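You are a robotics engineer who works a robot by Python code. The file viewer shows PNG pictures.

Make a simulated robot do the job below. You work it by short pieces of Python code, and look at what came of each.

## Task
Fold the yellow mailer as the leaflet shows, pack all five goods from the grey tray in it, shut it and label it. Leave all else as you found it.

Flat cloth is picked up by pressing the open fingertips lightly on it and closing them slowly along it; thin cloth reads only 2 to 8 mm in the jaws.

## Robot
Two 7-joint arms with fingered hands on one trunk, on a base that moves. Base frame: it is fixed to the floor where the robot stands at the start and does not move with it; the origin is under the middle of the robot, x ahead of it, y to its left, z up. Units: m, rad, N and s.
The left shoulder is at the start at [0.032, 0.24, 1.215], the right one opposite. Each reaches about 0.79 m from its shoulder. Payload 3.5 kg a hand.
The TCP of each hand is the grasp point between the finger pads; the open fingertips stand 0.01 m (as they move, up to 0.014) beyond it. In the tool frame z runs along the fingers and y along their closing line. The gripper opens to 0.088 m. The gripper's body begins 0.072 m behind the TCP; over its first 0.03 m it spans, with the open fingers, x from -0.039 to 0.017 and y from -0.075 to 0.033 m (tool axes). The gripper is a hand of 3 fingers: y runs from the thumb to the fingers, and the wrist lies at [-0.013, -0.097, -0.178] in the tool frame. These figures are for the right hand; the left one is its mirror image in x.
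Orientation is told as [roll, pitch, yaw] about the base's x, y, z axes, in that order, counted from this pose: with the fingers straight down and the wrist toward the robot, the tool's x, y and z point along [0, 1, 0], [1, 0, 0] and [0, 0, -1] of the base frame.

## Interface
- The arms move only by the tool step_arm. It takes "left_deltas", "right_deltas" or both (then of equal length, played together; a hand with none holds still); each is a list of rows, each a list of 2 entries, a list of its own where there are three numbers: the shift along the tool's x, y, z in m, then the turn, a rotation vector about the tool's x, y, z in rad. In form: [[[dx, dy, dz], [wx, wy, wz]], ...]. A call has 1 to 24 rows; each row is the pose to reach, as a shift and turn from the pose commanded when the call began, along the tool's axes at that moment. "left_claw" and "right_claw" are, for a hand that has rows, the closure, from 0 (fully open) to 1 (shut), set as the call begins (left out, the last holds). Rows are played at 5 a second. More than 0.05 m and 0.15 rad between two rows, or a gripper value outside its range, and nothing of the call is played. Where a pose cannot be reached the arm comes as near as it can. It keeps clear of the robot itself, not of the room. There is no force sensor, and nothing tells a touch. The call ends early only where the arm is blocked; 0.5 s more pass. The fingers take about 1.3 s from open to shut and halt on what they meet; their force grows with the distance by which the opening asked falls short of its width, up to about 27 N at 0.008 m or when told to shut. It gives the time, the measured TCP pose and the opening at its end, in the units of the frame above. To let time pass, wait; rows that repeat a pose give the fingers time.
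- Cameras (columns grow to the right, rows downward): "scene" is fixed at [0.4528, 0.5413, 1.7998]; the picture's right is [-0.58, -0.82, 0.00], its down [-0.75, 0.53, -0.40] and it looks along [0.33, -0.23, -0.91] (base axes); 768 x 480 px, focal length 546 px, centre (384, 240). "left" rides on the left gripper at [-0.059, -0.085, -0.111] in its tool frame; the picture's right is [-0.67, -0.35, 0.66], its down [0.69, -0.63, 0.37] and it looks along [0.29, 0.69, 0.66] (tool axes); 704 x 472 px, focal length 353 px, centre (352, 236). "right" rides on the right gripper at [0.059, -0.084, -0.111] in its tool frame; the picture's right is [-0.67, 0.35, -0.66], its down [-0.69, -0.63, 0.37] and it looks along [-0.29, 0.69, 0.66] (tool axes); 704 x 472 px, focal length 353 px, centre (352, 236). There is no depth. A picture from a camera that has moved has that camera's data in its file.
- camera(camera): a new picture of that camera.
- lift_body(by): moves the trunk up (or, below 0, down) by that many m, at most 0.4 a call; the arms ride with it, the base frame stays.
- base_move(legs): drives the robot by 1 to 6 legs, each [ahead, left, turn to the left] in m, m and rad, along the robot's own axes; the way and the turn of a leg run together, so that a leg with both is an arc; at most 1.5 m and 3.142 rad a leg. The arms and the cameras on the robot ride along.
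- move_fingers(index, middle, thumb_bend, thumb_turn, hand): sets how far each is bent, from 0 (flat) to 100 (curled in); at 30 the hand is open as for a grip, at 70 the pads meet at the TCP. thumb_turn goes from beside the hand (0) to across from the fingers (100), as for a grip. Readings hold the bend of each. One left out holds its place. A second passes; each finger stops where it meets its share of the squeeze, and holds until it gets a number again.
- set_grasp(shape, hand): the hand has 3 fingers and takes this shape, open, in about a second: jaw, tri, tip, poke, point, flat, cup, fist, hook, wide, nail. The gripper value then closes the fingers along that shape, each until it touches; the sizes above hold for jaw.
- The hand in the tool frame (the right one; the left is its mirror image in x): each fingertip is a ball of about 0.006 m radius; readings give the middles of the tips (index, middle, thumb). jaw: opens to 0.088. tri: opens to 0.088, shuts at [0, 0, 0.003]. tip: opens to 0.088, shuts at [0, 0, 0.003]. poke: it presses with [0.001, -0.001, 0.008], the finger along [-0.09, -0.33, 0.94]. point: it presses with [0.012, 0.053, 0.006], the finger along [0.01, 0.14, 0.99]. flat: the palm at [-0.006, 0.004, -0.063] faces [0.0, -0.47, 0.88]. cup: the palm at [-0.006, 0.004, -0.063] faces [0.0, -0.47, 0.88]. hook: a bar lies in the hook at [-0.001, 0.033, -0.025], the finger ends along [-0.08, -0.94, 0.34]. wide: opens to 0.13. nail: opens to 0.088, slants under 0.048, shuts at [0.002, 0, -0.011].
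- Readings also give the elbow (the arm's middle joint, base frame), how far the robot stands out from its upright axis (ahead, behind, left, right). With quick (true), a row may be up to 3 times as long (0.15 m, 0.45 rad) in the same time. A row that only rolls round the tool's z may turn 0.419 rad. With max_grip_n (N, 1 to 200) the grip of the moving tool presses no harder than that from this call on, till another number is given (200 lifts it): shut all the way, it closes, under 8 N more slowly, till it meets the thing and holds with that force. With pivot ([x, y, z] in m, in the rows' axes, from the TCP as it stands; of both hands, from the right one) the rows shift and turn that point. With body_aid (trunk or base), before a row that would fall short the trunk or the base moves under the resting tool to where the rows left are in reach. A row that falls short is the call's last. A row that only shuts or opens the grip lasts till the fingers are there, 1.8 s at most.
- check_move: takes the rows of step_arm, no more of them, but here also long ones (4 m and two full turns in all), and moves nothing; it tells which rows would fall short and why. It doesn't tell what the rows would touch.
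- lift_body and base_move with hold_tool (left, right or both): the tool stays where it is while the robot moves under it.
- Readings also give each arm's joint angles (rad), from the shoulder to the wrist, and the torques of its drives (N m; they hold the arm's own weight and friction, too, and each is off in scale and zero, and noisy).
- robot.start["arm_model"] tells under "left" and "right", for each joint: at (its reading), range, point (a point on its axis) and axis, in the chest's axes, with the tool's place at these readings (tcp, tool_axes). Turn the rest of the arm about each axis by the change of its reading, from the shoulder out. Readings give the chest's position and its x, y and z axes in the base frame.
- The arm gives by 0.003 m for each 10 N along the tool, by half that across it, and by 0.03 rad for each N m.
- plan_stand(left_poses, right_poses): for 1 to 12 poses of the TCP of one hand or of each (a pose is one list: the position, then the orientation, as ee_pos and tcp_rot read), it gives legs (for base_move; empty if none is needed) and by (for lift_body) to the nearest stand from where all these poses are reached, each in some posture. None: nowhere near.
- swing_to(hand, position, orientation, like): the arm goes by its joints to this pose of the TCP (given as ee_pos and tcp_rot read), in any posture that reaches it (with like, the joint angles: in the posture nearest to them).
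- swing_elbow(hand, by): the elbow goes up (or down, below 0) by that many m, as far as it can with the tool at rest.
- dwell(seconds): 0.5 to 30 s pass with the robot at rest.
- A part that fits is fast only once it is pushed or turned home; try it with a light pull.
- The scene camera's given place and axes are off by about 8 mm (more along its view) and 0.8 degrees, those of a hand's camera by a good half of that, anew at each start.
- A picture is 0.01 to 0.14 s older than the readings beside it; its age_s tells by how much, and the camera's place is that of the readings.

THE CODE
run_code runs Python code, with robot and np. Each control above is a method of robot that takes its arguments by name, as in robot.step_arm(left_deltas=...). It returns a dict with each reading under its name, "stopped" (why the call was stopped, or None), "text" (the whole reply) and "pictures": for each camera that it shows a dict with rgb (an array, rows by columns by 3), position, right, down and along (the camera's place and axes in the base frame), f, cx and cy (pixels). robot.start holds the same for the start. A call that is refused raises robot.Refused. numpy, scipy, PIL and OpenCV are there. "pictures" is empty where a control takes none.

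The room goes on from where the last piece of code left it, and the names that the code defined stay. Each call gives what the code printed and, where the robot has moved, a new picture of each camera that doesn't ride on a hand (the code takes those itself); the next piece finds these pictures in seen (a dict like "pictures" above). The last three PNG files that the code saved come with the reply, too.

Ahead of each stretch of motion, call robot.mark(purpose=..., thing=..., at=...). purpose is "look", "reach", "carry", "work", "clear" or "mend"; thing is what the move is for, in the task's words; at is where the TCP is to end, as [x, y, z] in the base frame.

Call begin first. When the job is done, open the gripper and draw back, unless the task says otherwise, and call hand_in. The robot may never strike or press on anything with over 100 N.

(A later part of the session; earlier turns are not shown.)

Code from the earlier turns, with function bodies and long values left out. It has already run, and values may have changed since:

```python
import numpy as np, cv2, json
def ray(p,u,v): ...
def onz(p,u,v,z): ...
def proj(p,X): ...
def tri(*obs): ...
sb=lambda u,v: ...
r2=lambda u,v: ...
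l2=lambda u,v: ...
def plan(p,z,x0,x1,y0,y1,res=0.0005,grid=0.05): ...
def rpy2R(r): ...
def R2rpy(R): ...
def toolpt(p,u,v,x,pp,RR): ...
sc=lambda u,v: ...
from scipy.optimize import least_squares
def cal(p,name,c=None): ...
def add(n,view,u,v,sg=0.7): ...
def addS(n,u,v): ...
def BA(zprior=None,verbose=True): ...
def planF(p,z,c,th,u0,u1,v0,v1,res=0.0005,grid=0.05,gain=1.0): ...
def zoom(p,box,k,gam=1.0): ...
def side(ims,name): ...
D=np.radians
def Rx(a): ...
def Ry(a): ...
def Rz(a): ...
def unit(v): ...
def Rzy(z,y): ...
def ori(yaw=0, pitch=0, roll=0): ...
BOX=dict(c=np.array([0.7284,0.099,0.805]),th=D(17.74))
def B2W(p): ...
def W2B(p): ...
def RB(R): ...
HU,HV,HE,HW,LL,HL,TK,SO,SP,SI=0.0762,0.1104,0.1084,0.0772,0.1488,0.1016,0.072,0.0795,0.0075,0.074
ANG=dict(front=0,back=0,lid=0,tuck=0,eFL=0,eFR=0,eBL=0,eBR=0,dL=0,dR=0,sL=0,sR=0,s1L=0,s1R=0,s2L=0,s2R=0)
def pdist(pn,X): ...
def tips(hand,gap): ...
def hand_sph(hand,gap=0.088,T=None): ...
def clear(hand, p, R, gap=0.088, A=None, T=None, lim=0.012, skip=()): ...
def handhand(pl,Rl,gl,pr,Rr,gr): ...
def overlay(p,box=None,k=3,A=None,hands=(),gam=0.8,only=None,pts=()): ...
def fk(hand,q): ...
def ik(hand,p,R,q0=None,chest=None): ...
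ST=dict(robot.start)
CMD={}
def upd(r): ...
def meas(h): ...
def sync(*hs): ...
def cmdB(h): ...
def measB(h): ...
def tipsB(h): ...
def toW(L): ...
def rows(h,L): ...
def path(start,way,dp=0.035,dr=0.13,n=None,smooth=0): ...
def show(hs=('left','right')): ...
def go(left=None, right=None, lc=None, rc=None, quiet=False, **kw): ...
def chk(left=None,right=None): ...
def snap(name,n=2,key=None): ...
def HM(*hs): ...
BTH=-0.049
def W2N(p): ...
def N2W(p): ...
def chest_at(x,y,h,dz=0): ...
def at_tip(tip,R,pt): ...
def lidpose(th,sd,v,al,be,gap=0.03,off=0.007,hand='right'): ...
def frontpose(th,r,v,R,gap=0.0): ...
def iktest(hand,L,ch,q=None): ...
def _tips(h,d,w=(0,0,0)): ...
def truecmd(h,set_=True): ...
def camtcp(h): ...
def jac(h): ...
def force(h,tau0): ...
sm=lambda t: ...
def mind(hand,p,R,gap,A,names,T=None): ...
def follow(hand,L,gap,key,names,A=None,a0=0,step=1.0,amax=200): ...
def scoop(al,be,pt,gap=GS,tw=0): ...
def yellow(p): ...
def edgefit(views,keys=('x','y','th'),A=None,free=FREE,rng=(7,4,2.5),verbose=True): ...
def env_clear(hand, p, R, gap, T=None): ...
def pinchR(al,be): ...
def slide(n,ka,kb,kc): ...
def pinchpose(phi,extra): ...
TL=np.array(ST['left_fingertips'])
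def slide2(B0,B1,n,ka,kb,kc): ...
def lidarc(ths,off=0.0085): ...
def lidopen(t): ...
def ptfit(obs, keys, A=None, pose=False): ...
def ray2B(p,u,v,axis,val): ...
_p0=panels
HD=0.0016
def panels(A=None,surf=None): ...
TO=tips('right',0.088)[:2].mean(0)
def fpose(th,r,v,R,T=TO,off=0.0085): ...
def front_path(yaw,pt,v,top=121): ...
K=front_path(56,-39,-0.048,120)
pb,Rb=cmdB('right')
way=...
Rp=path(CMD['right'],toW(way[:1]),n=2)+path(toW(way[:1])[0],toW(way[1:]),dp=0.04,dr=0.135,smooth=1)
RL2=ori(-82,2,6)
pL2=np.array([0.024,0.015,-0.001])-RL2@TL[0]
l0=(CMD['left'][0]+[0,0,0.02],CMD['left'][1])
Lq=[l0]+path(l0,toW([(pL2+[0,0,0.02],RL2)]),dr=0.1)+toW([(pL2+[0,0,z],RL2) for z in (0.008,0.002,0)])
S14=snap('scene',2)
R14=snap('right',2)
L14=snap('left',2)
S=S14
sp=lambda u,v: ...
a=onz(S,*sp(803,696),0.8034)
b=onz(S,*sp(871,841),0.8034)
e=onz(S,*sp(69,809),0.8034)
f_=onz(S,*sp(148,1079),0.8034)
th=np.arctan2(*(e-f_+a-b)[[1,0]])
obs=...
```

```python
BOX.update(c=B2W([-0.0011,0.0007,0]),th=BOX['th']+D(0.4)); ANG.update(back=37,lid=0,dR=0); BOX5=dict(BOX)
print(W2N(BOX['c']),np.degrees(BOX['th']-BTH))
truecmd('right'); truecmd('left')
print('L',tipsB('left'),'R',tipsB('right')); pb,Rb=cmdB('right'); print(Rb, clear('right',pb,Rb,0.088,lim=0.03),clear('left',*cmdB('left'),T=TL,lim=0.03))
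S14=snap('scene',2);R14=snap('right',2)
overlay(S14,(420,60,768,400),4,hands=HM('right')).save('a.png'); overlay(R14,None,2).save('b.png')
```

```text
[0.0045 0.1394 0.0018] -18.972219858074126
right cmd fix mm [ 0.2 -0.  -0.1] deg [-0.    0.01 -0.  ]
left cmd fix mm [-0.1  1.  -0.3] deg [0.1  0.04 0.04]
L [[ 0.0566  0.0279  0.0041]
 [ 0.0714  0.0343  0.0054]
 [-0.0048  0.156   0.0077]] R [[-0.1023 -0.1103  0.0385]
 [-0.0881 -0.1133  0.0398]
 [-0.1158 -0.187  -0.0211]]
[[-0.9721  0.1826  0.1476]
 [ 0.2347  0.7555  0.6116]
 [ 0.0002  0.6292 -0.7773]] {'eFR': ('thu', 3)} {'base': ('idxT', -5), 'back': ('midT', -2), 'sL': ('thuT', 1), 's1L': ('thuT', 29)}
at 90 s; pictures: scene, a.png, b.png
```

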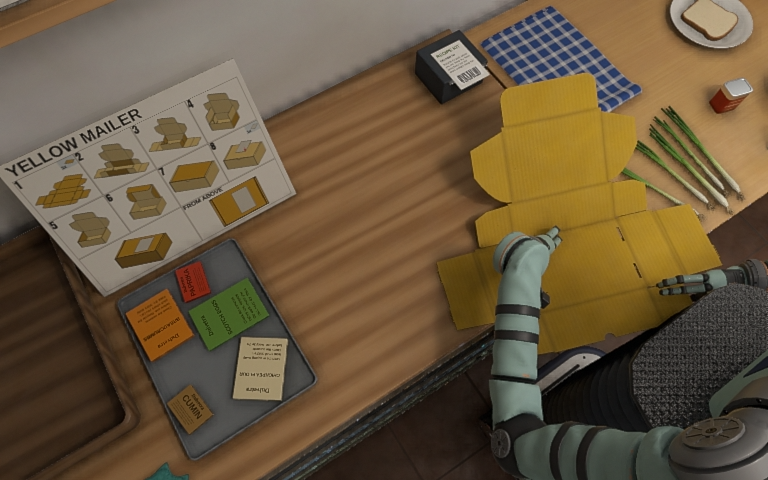

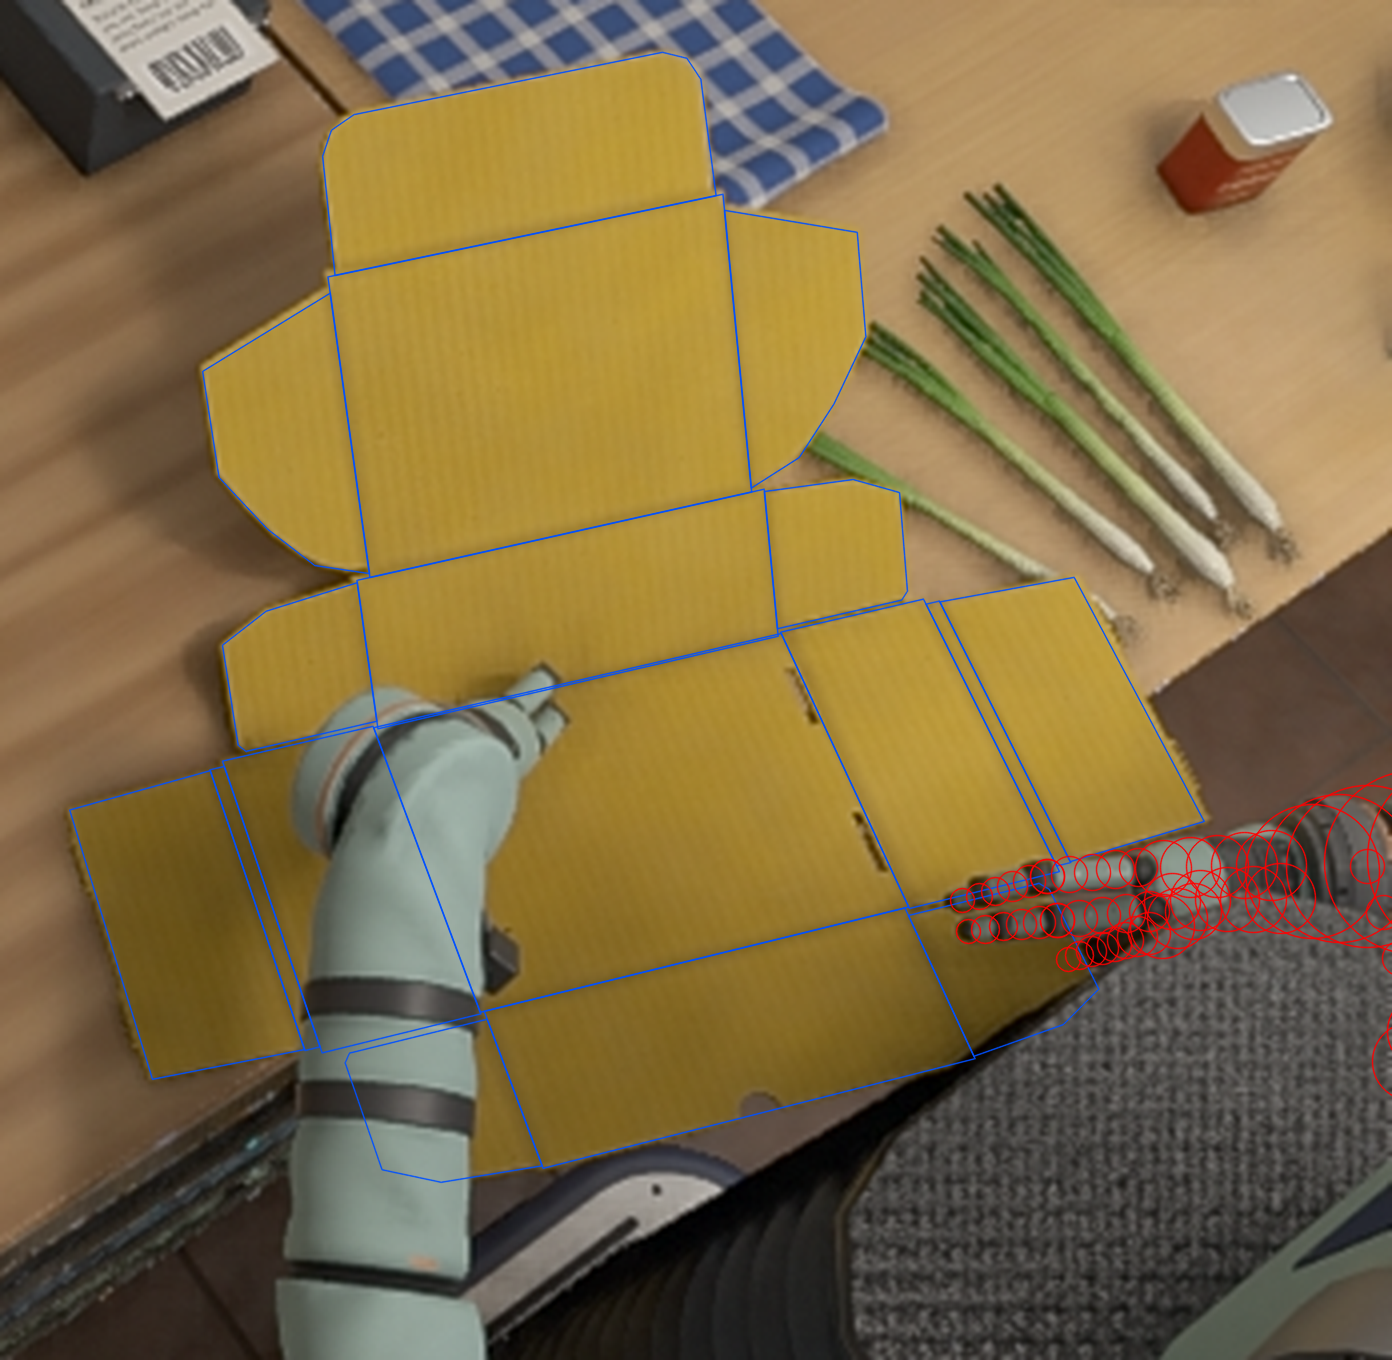

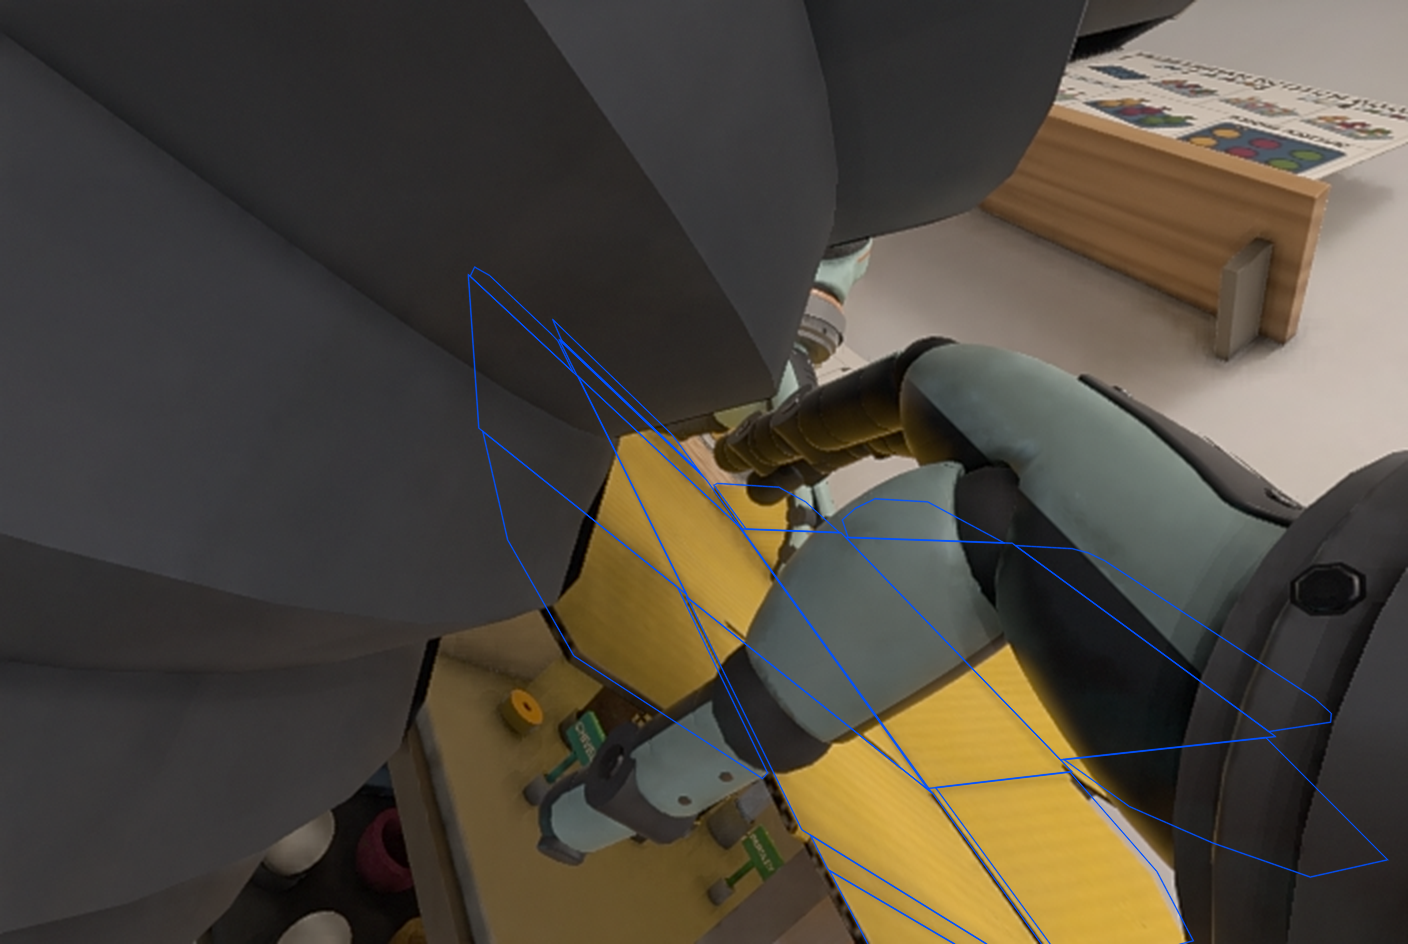

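```python
def pushsim(B,pt,W,cof=(0.06,0.01),rho=0.115):
    c=B['c'][:2].copy(); th=B['th']; R2=lambda t:Rz(t)[:2,:2]; out=[]
    for w in W:
        p=c+R2(th)@pt
        for k in range(20):
            d=(np.array(w[:2])-p)/20; r=R2(th)@(np.array(pt)-cof); g=np.array([-r[1],r[0]])
            f=np.linalg.solve(np.eye(2)+np.outer(g,g)/rho**2,d); om=g@f/rho**2
            cf=c+R2(th)@cof+f; th+=om; c=cf-R2(th)@cof
        out.append((np.round(W2N([*c,0.8034])[:2],3).tolist(),round(np.degrees(th-BTH),1),round(np.degrees(np.arctan2(f[1],f[0])-th))))
    return out
nook=np.array([-0.0845,-0.1895]); p0=W2N(B2W([*nook,0])); print(p0)
for e in ((0.025,-0.07),(0.025,-0.055),(0.02,-0.045)):
    W=[N2W([*(p0[:2]+(np.array(e)-p0[:2])*t),0]) for t in (0.25,0.5,0.75,1)]
    print(e,pushsim(BOX,nook,W),pushsim(BOX,nook,W,rho=0.15)[-1])
TT=np.array(ST['right_fingertips'][2]); print(TT)
```

```text
[-0.137  -0.0123  0.0018]
(0.025, -0.07) [([0.026, 0.141], np.float64(-12.0), 36), ([0.043, 0.141], np.float64(-4.6), 29), ([0.058, 0.139], np.float64(3.3), 17), ([0.071, 0.133], np.float64(11.4), -9)] ([0.083, 0.129], np.float64(7.7), -6)
(0.025, -0.055) [([0.027, 0.144], np.float64(-12.6), 39), ([0.047, 0.147], np.float64(-5.7), 34), ([0.064, 0.148], np.float64(1.6), 27), ([0.078, 0.146], np.float64(9.3), 14)] ([0.09, 0.142], np.float64(5.8), 10)
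(0.02, -0.045) [([0.028, 0.145], np.float64(-13.1), 41), ([0.048, 0.15], np.float64(-6.8), 37), ([0.066, 0.153], np.float64(-0.1), 32), ([0.081, 0.154], np.float64(7.1), 24)] ([0.092, 0.15], np.float64(3.9), 18)
[ 0.0002 -0.049   0.0005]
at 90 s; pictures: none, as the robot has not moved
```

```python
pb,Rb=cmdB('right'); Rw=CMD['right'][1]
def thumbW(P): return (np.array(P)-Rw@TT,Rw)
zt=0.8034-0.008
a=B2W([-0.105,-0.1905,0]); b=B2W([*nook,0]); e=N2W([0.023,-0.05,0]); a[2]=b[2]=e[2]=zt
PUSH=[thumbW(b+(e-b)*t) for t in (0.1,0.25,0.4,0.55,0.7,0.85,1.0)]
Rp=[thumbW(a),thumbW(a),thumbW(b)]+PUSH[:4]
print([clear('right',W2B(p),Rz(-BOX['th'])@R,0.088) for p,R in Rp[:3]],[env_clear('right',*f,0.088) for f in PUSH],chk(right=Rp+PUSH[4:]).split('\n')[0])
p,R=cmdB('left'); Lq=toW([(p+[-0.004,0,0.016],R),(p+[-0.025,0,0.028],R)])
robot.mark(purpose='mend',thing='yellow mailer: push it back onto the bench',at=PUSH[-1][0].tolist())
go(Lq,Rp)
S15=snap('scene',2);L15=snap('left',2)
BOX.update(c=N2W([0.05,0.149,0.0018]),th=BTH+D(-5))
overlay(S15,(420,60,768,400),4).save('a.png'); overlay(L15,None,2).save('b.png')
```

```text
[{'eFR': ('thu', 5)}, {'eFR': ('thu', 5)}, {'eFR': ('thu', 4), 'sR': ('thu', 2), 's1R': ('thu', 4), 's2R': ('thu', 6)}] [{}, {'table': ('thuT', 9)}, {'table': ('thuT', 8)}, {'table': ('thuT', 8)}, {'table': ('thuT', 8)}, {'table': ('thuT', 8)}, {'table': ('thuT', 8)}] every row is in reach
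t 94.6 ["left joints allow a turn about the tool's z of: [4.189, -1.396]", "right joints allow a turn about the tool's z of: [0.873, -5.76]"]
left B [0.0042 0.0954 0.018 ] err mm [-1.3  0.8 -1.2] deg [ 0.1 -0.  -0. ] gap 0.1299 bend [13.0, 15.0, 0.0, 100.0] q [ 0.36  0.46 -0.58  1.88  1.3  -1.52 -0.24]
right B [ 0.0139 -0.1451  0.0249] err mm [-1.1 -0.9  1.7] deg [0.1 0.2 0.1] gap 0.0816 bend [30.0, 30.0, 35.0, 97.0] q [-0.35  0.35 -0.09  1.98  1.87 -1.03 -1.14]
at 98 s; pictures: scene, a.png, b.png
```

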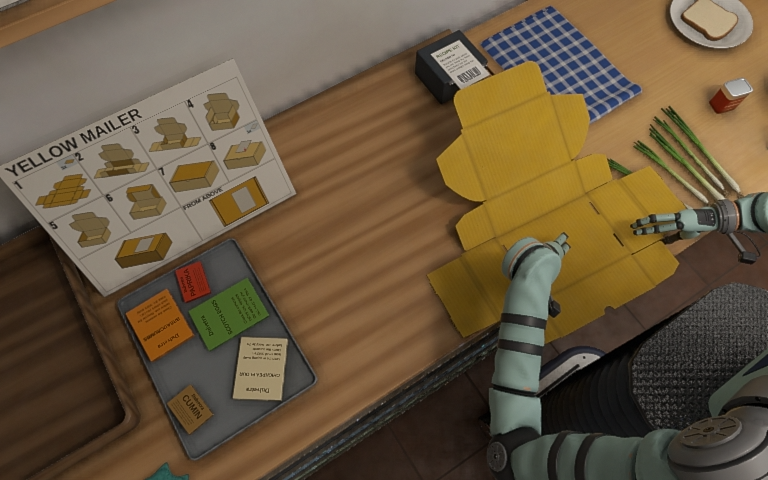

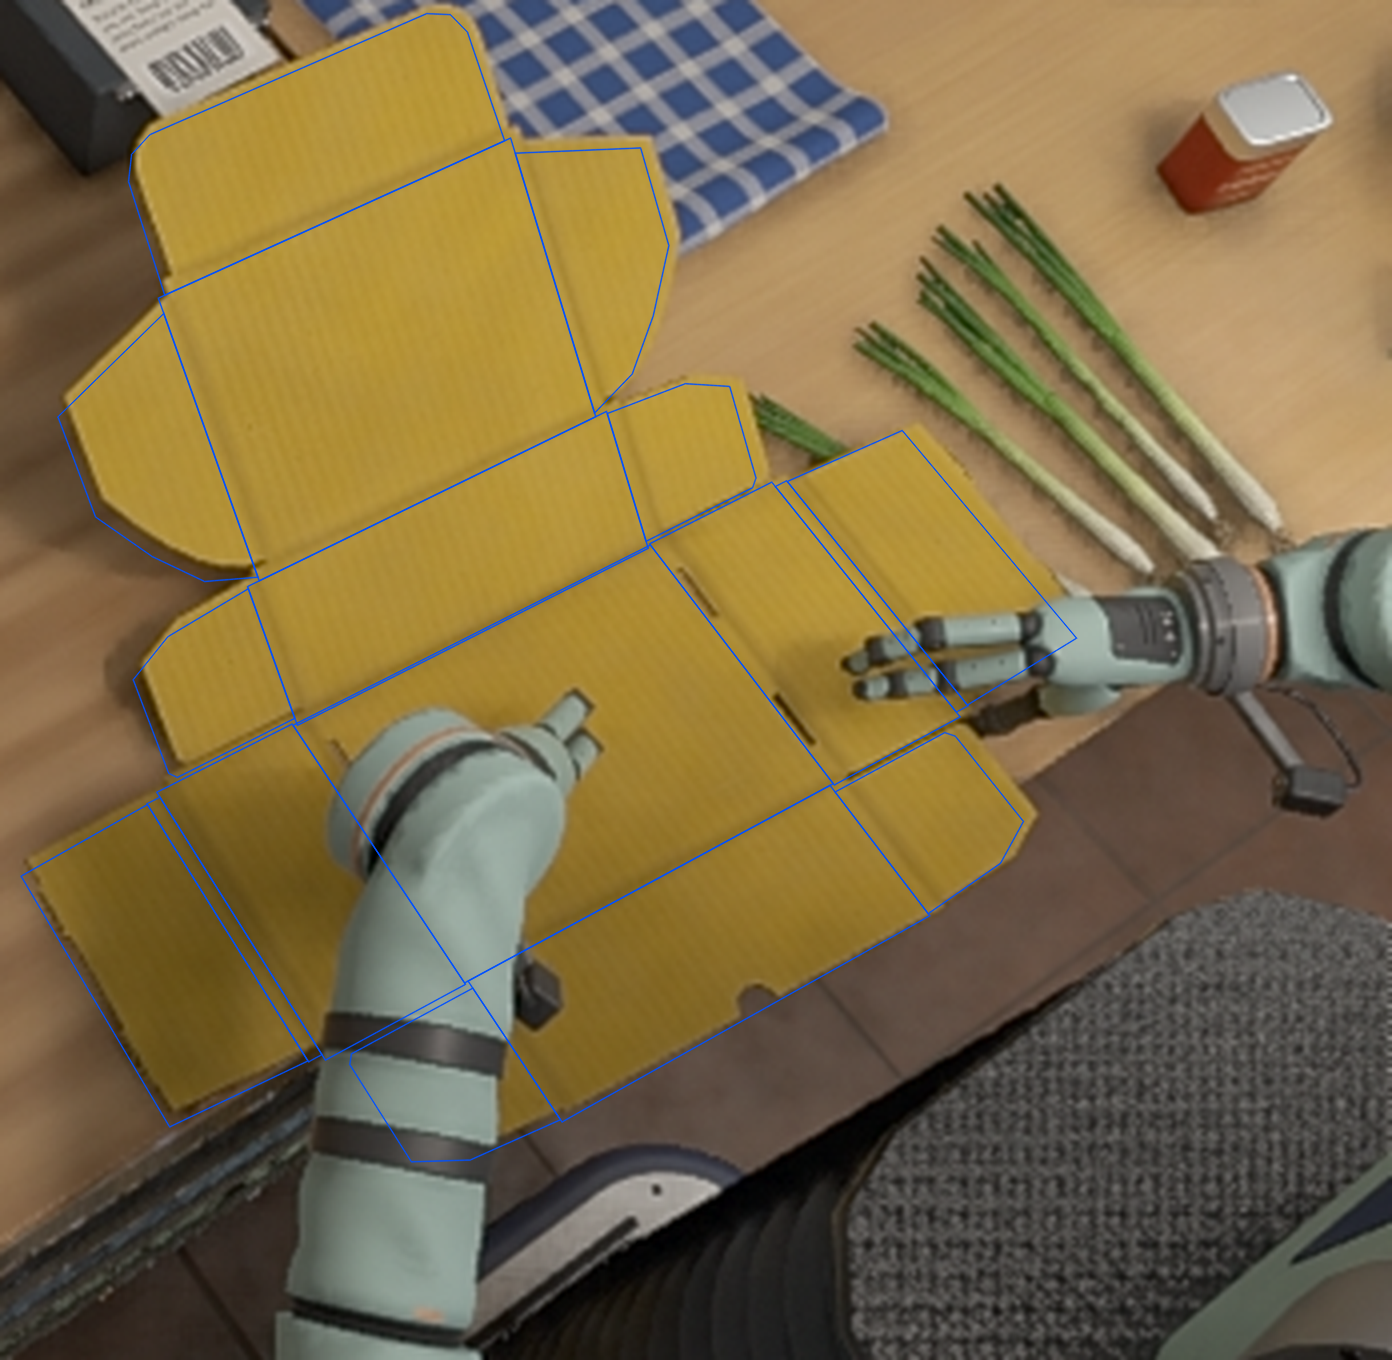

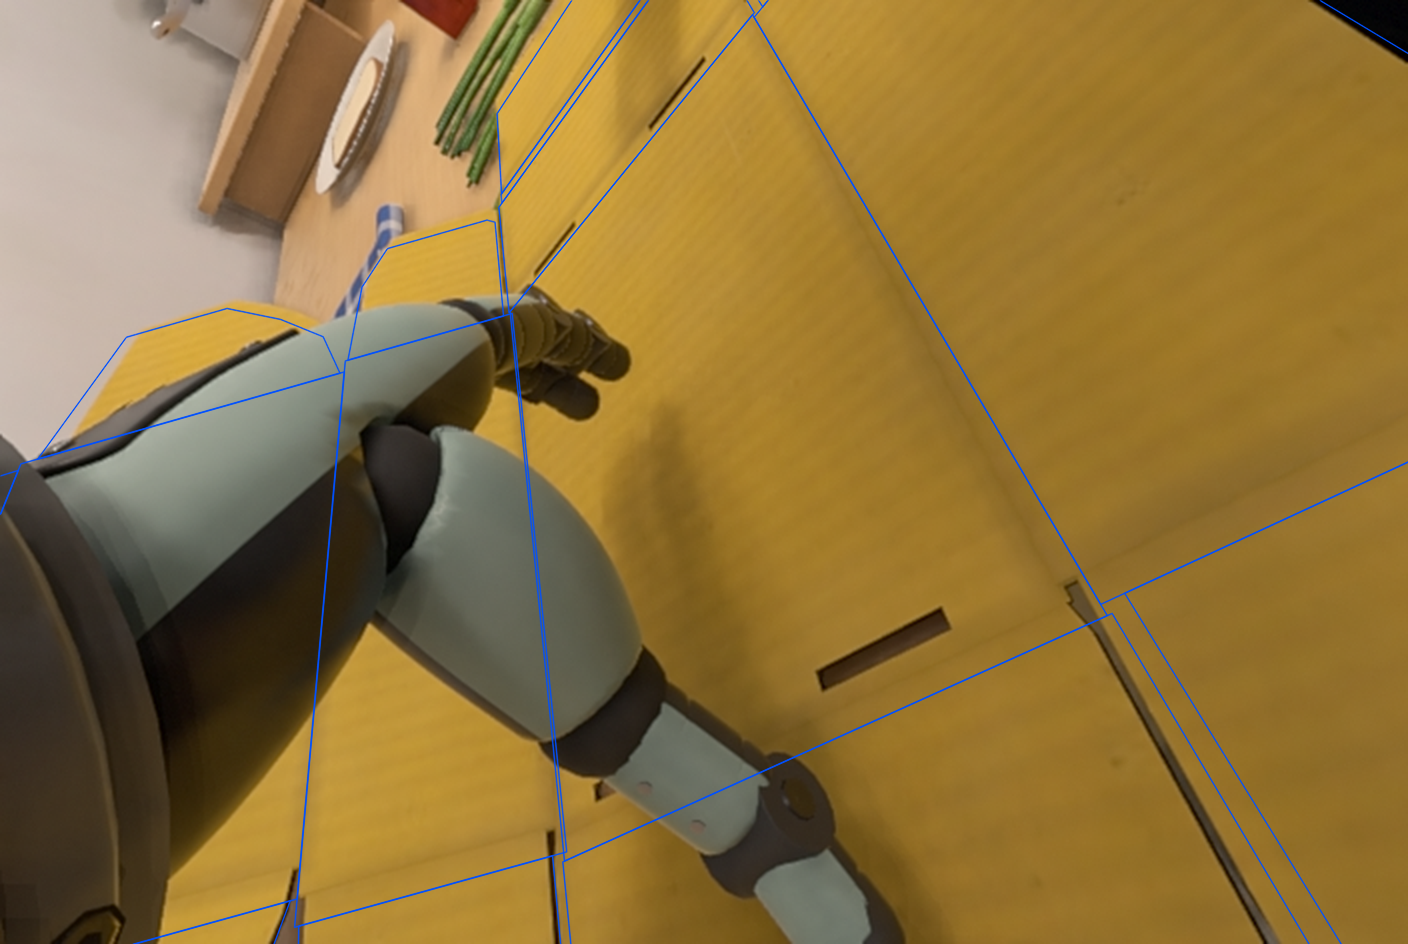

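```python
e2=N2W([0.022,-0.047,0]); e2[2]=zt; p0=CMD['right'][0]+Rw@TT
go(right=[thumbW(p0+(e2-p0)*t) for t in (0.25,0.55,0.82,1.0)])
S16=snap('scene',2);L16=snap('left',2)
BOX.update(c=N2W([0.084,0.149,0.0018]),th=BTH+D(5.5))
FR4={'front':[1],'eFR':[2,3,4],'eBL':[2,3,4],'eBR':[2,3,4],'dL':[3,4],'dR':[3,4],'tuck':[0,3,6],'s2L':[0,2],'s2R':[2]}
c,th,a=edgefit([S16],keys=('x','y','th','back'),free=FR4,rng=(12,7,4,2.5)); BOX.update(c=c,th=th); ANG['back']=a['back']; print(W2N(c),np.degrees(th-BTH))
overlay(S16,(390,40,738,380),4).save('a.png'); overlay(L16,None,2).save('b.png')
```

```text
t 100.8 ["right joints allow a turn about the tool's z of: [1.047, -6.109]"]
right B [ 0.0067 -0.1637  0.0236] err mm [-0.1  0.6  0.4] deg [0.1 0.2 0.3] gap 0.0816 bend [30.0, 30.0, 35.0, 97.0] q [-0.12  0.38 -0.07  1.79  1.9  -1.06 -1.09]
fit {'x': np.float64(5.63), 'y': np.float64(-6.06), 'th': np.float64(-0.75), 'back': np.float64(-5.29)} n 85 med 0.45 c [0.6313 0.0007 0.8034] th 1.94
[0.0899 0.1432 0.0018] 4.748723711069878
at 104 s; pictures: scene, a.png, b.png
```

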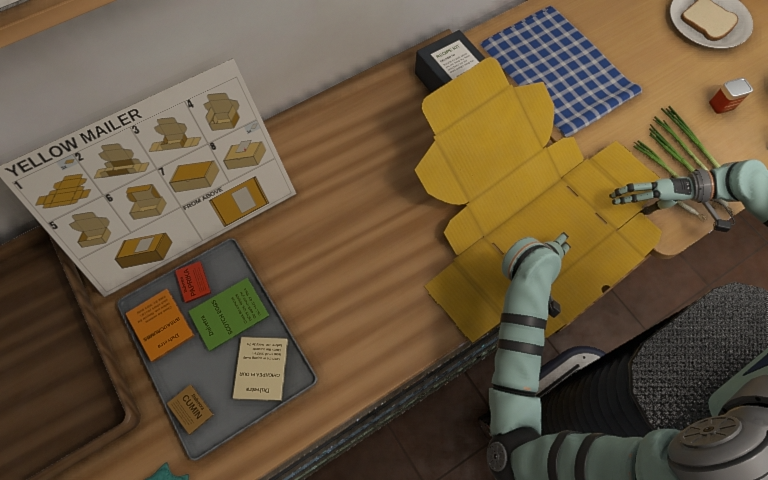

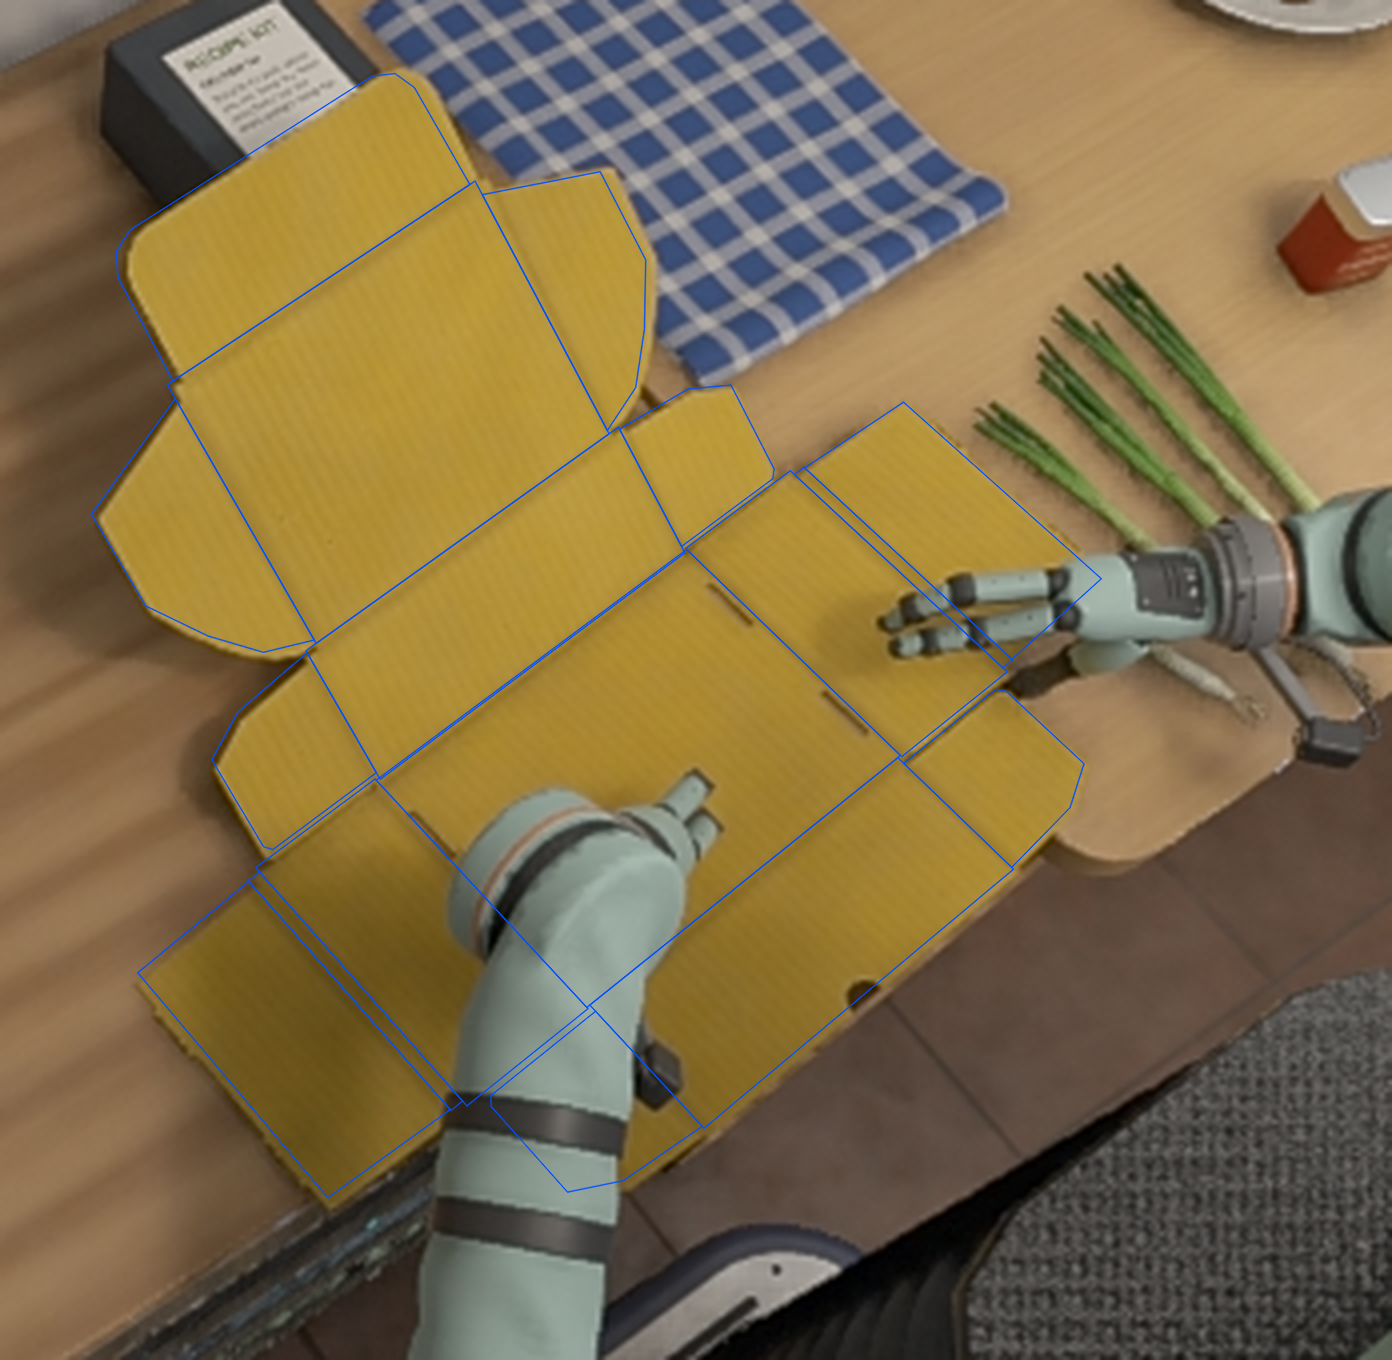

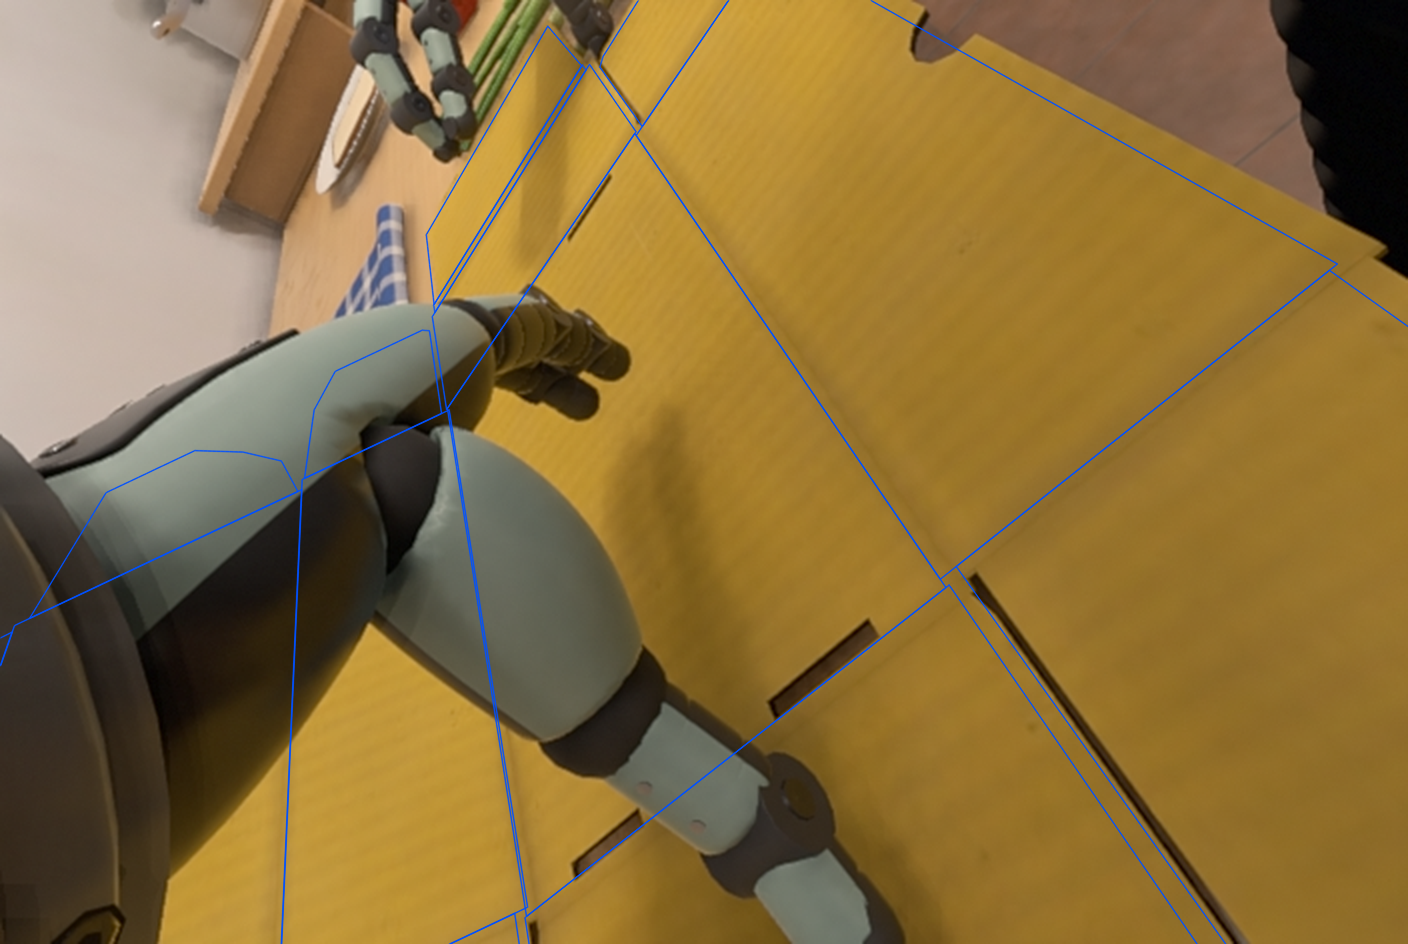

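```python
S=S16; sp=lambda u,v:(390+u/4,40+v/4); h=lambda u,v:(u/2,v/2)
obs=[(S,'s2L',(SI,.070),sp(137,978)),(S,'s2L',(SI,-.070),sp(331,1208)),(S,'s2R',(SI,.070),sp(906,403)),(S,'base',(.0405,-.1062),sp(731,605)),(S,'base',(-.0405,-.1062),sp(846,713)),(S,'eFR',(.0725,.06),sp(1085,762)),
 (S,'lid',(LL,HL),sp(176,386)),(S,'lid',(LL,-HL),sp(481,180)),(S,'dL',(.068,.117),sp(98,520)),(S,'dR',(.068,.117),sp(613,170)),(S,'eBL',(.0725,.06),sp(213,762)),(S,'eBR',(.0725,.06),sp(737,385)),
 (L16,'base',(-.0405,.1062),h(824,669)),(L16,'base',(.0405,.1062),h(610,846)),(L16,'base',(-.0405,-.1062),h(590,207)),(L16,'front',(HW,HE),h(1388,249))]
def fitpose(obs,keys,A=None):
    A0=dict(ANG,**(A or {}))
    def f(x):
        a=dict(A0,**dict(zip(keys,x))); PN=panels(a); r=[]
        for vw,pn,xy,uv in obs:
            q=PN[pn]; X=Rz(D(x[-1]))@(q['o']+q['d']*xy[0]+q['e']*xy[1])+[x[-3]*1e-3,x[-2]*1e-3,0]; W=B2W(X)
            r+=list((proj(vw,W)-uv)*np.linalg.norm(W-vw['position'])/vw['f']*1000/(1.5 if vw['name']=='scene' else 1))
        return np.r_[r,(x[:len(keys)]-[A0[k] for k in keys])*0.02,x[len(keys):]*0.02]
    r=least_squares(f,[A0[k] for k in keys]+[0,0,0],loss='soft_l1'); x=r.x
    BOX.update(c=B2W([x[-3]*1e-3,x[-2]*1e-3,0]),th=BOX['th']+D(x[-1])); ANG.update(dict(A0,**dict(zip(keys,np.round(x,1).tolist()))))
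    print(dict(zip(list(keys)+['du','dv','dth'],np.round(x,1).tolist())),'res',np.round(r.fun[:2*len(obs)],1)); print('bench frame',W2N(BOX['c']),np.degrees(BOX['th']-BTH))
fitpose(obs,['back','lid'],dict(back=37))
for uv in ((-0.07,0.272),(-0.073,0.2),(-HU,HV),(-0.153,-0.05),(-0.153,0.05)): print(uv,W2N(B2W([*uv,0])))
print(tipsB('right'))
```

```text
{'back': 35.0, 'lid': -1.2, 'du': -2.7, 'dv': 1.5, 'dth': 0.1} res [ 0.9  0.7 -0.1 -0.9 -0.7  1.3 -0.1  0.1 -0.4  0.7  0.4  2.3  0.1  0.9  1.8  0.8  0.4 -0.  -0.9  1.1  1.1  1.6 -0.4  1.5 -0.8  0.1 -1.9 -0.7  0.1
  1.2 -4.8  0.5]
bench frame [0.0871 0.1445 0.0018] 4.897573547297903
(-0.07, 0.272) [-0.0059  0.4095  0.0018]
(-0.073, 0.2) [-0.0027  0.3375  0.0018]
(-0.0762, 0.1104) [0.0017 0.2479 0.0018]
(-0.153, -0.05) [-0.0611  0.0816  0.0018]
(-0.153, 0.05) [-0.0696  0.1812  0.0018]
[[-0.038  -0.1199  0.052 ]
 [-0.0262 -0.1284  0.0533]
 [-0.0816 -0.1852 -0.0093]]
at 104 s; pictures: none, as the robot has not moved
```

```python
p0=CMD['right'][0]+Rw@TT; d=Rz(BOX['th']+D(-26))@np.array([0.031,0,0])
go(right=[thumbW(p0+d*t) for t in (0.4,0.8,1.0)],quiet=True)
S17=snap('scene',2);L17=snap('left',2)
BOX.update(c=N2W([0.094,0.136,0.0018]),th=BTH+D(10.3))
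overlay(S17,(390,40,738,380),4).save('a.png'); overlay(L17,None,2).save('b.png')
```

```text
at 110 s; pictures: scene, a.png, b.png
```

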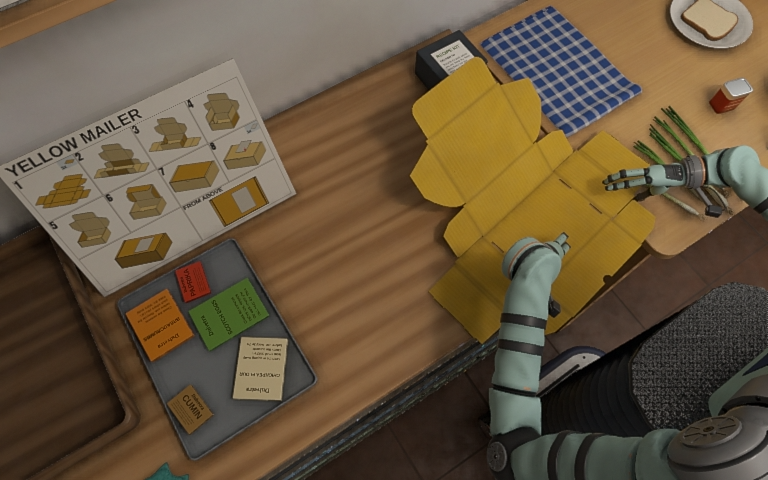

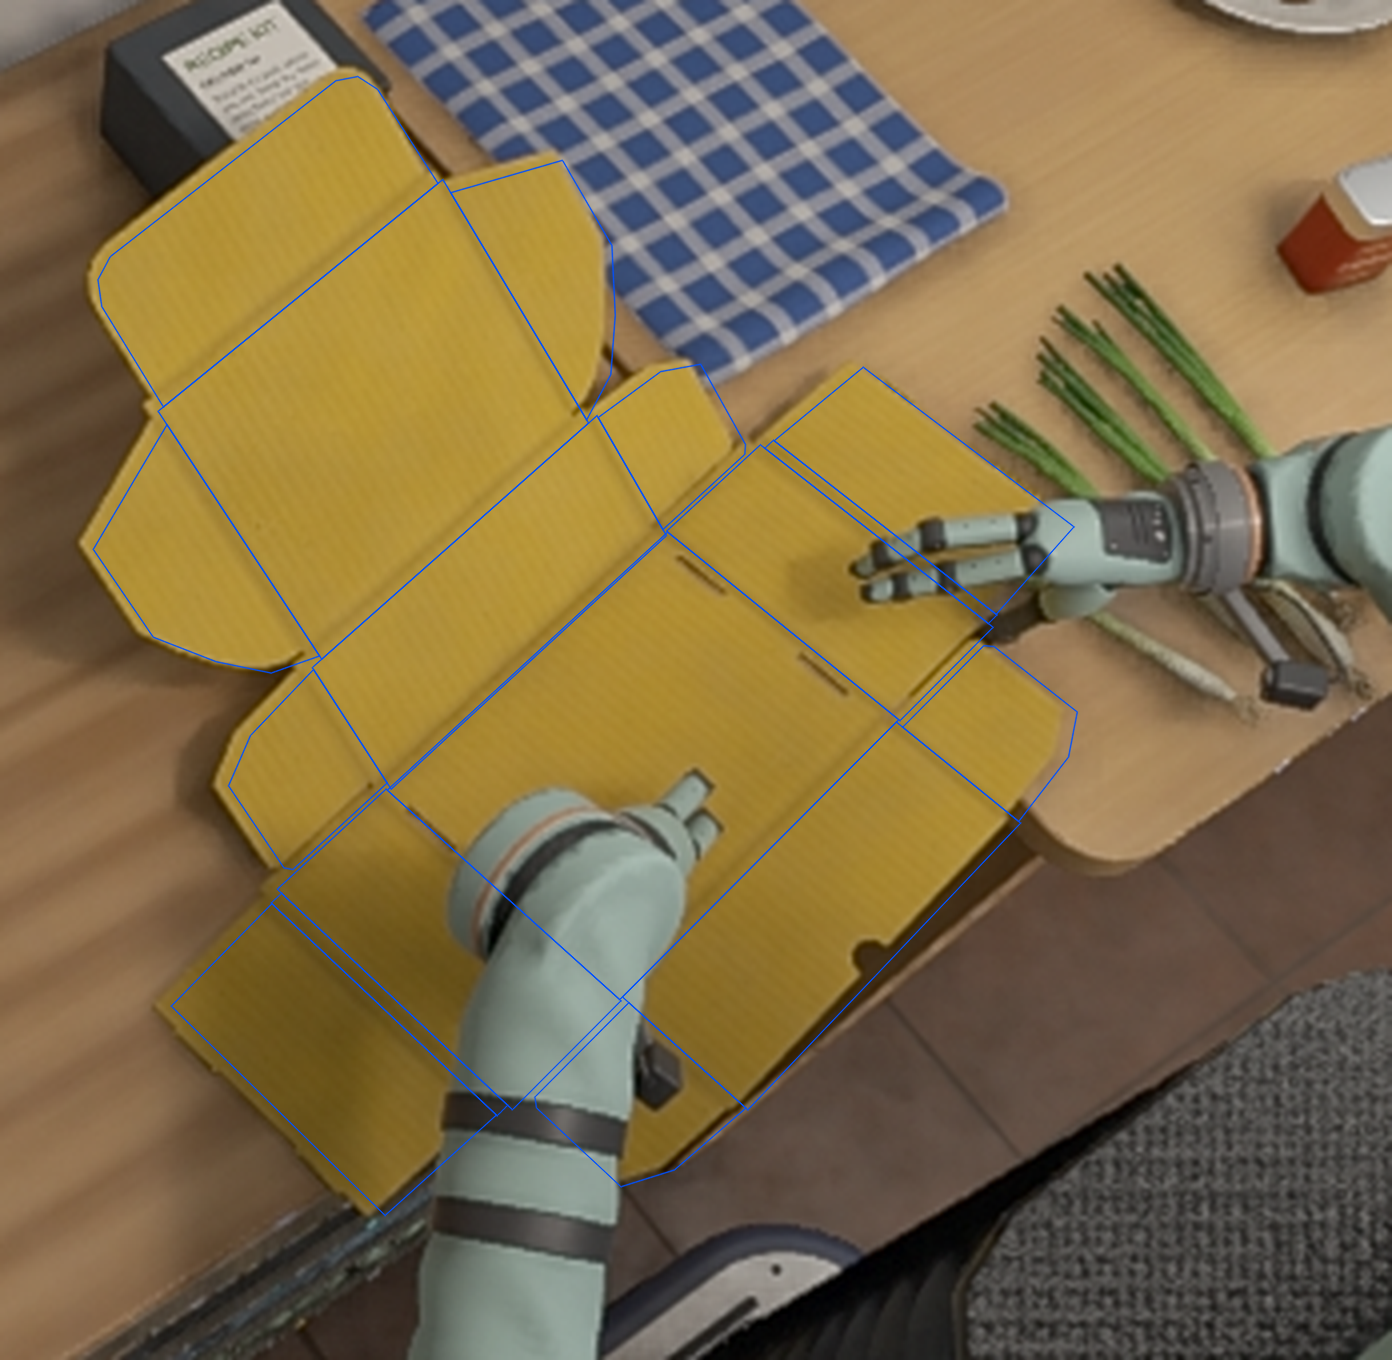

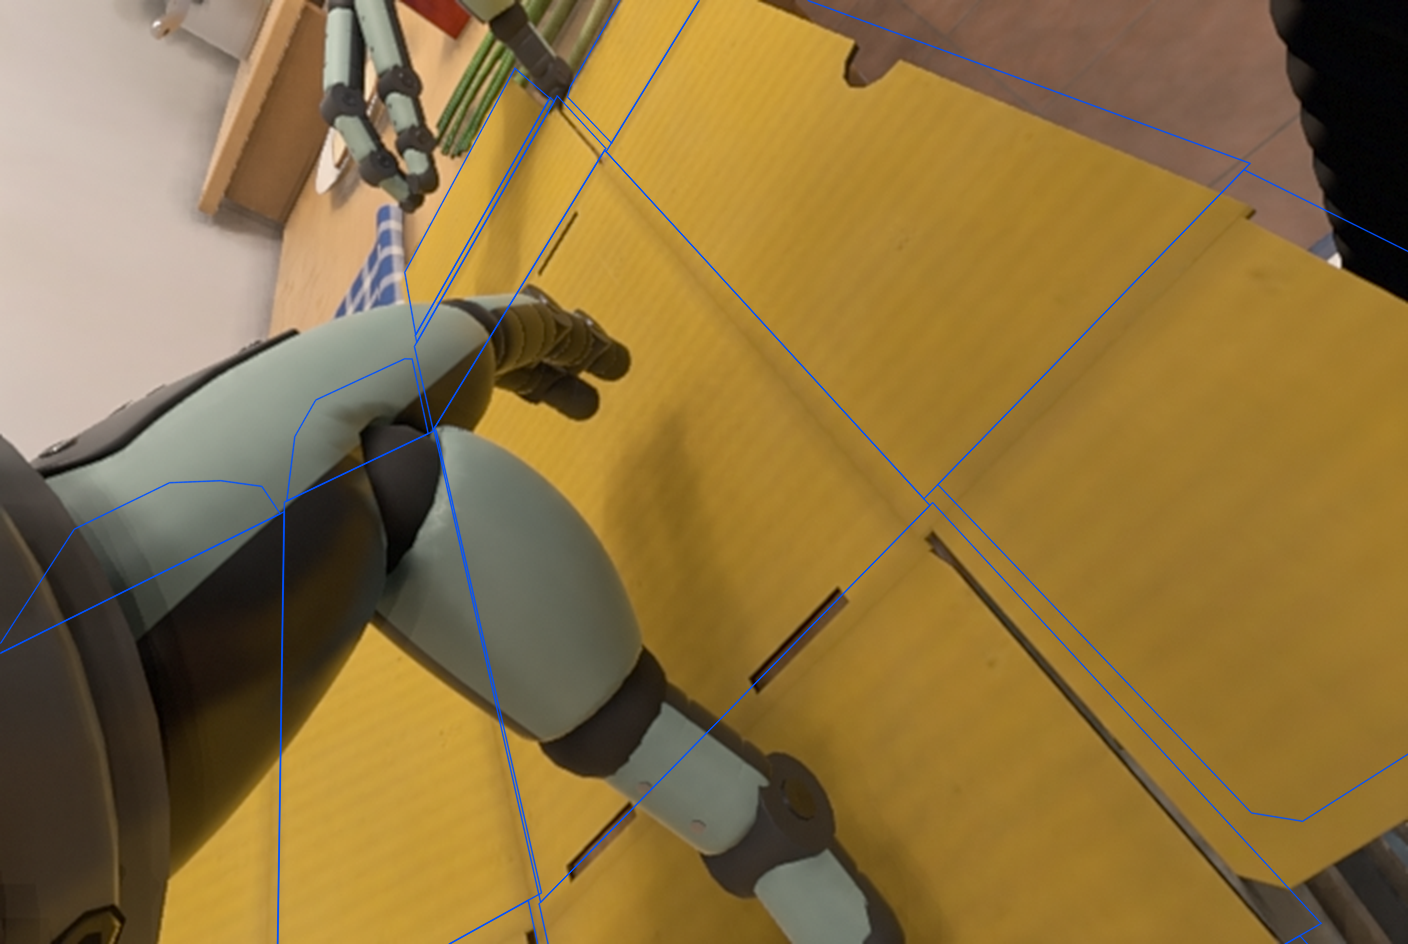

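```python
S=S17
obs=[(S,'s2L',(SI,.070),sp(155,1003)),(S,'s2L',(SI,-.070),sp(372,1213)),(S,'s2R',(SI,.070),sp(855,364)),(S,'base',(.0405,-.1062),sp(702,575)),(S,'base',(-.0405,-.1062),sp(824,674)),(S,'eFR',(.0725,.06),sp(1064,708)),
 (S,'lid',(LL,HL),sp(145,405)),(S,'dL',(.068,.117),sp(80,543)),(S,'dR',(.068,.117),sp(555,153)),(S,'eBL',(.0725,.06),sp(214,783)),(S,'eBR',(.0725,.06),sp(693,361)),
 (L17,'base',(-.0405,.1062),h(798,641)),(L17,'base',(.0405,.1062),h(602,843)),(L17,'base',(-.0405,-.1062),h(558,243)),(L17,'front',(HW,HE),h(1248,206))]
fitpose(obs,['back','lid'])
print(W2N(B2W([-0.07,0.272,0])))
def dense(h,L,gap,T=None,A=None,skip=(),lim=0.008,start=None,env=True):
    K=[start or CMD[h]]+list(L); out=[]
    for i in range(len(K)-1):
        w={}
        for p,R in path(K[i],[K[i+1]],dp=0.004,dr=0.03):
            c=clear(h,W2B(p),Rz(-BOX['th'])@R,gap,A,T,lim,skip)
            if env: c.update({k:v for k,v in env_clear(h,p,R,gap,T).items() if v[1]<lim*1000})
            for k,v in c.items():
                if k not in w or v[1]<w[k][1]: w[k]=v
        if w: out.append((i,w))
    return out
K=front_path(47,-40,-0.04,128)
print([(a,b and b[1]) for a,b in follow('right',K,0.088,'front',('front','eFR'))],[env_clear('right',*f,0.088) for f in toW(K)])
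pb,Rb=cmdB('right')
way=[(pb+[-0.012,-0.01,0.022],Rb),(pb+[-0.09,0.0,0.03],Rb),(np.array([-0.185,-0.10,0.035]),K[0][1]),K[1]]
Rp=path(CMD['right'],toW(way[:1]),n=1)+path(toW(way[:1])[0],toW(way[1:]),dp=0.035,smooth=1)
print(dense('right',Rp+toW(K[2:3]),0.088)); print(chk(right=Rp+toW(K[2:])).split('\n')[0])
RL2=ori(-82,2,6); pL2=np.array([0.028,0.015,-0.001])-RL2@TL[0]
Lq=path(CMD['left'],toW([(pL2+[0,0,0.02],RL2)]),dr=0.1)+toW([(pL2+[0,0,z],RL2) for z in (0.008,0.002,0)])
print(dense('left',Lq,0.13,TL),chk(left=Lq).split('\n')[0],clear('left',pL2+[0,0,.007],RL2,T=TL,A=dict(front=132),lim=0.03,skip=('base',)))
```

```text
{'back': 37.3, 'lid': -3.5, 'du': 5.9, 'dv': 4.1, 'dth': -0.2} res [ 0.3 -0.4 -1.1 -0.5 -1.4  0.6  0.1  0.8  0.1  1.2 -0.2  0.9  0.7  0.6  0.5  0.6 -0.4  1.4  0.8 -0.2 -0.5  0.3 -0.2 -0.1 -1.  -0.3 -0.2  0.  -1.1
 -0.1]
bench frame [0.0991 0.141  0.0018] 10.148688830552153
[-0.0178  0.3965  0.0018]
[(0, None), (0, None), (0, None), (3.0, 'mid'), (15.0, 'mid'), (25.0, 'mid'), (32.0, 'mid'), (41.0, 'mid'), (50.0, 'mid'), (61.0, 'mid'), (73.0, 'midT'), (87.0, 'midT'), (100.0, 'midT'), (111.0, 'midT'), (117.0, 'midT'), (130.0, 'midT')] [{}, {}, {'table': ('thb', 9)}, {'table': ('flange', 0)}, {'table': ('flange', 6)}, {}, {}, {}, {}, {}, {}, {}, {}, {}, {}, {}]
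[(0, {'eFR': ('thu', 3), 'sR': ('thu', 2), 's1R': ('thu', 5), 's2R': ('thu', 7)}), (6, {'table': ('thuT', 2)}), (7, {'table': ('thu', 6), 'front': ('midT', 4)}), (8, {'front': ('midT', 4)})]
every row is in reach
[(2, {'base': ('midT', 1), 'bench': ('midT', 3)}), (3, {'base': ('midT', -5), 'sL': ('thuT', 3), 'bench': ('midT', -3)}), (4, {'base': ('idxT', -5), 'sL': ('thuT', 1), 'bench': ('midT', -5)})] every row is in reach {'front': ('thb', 21), 'eFL': ('thb', 22), 'back': ('midT', 27), 'sL': ('thuT', 8)}
at 113 s; pictures: scene
```

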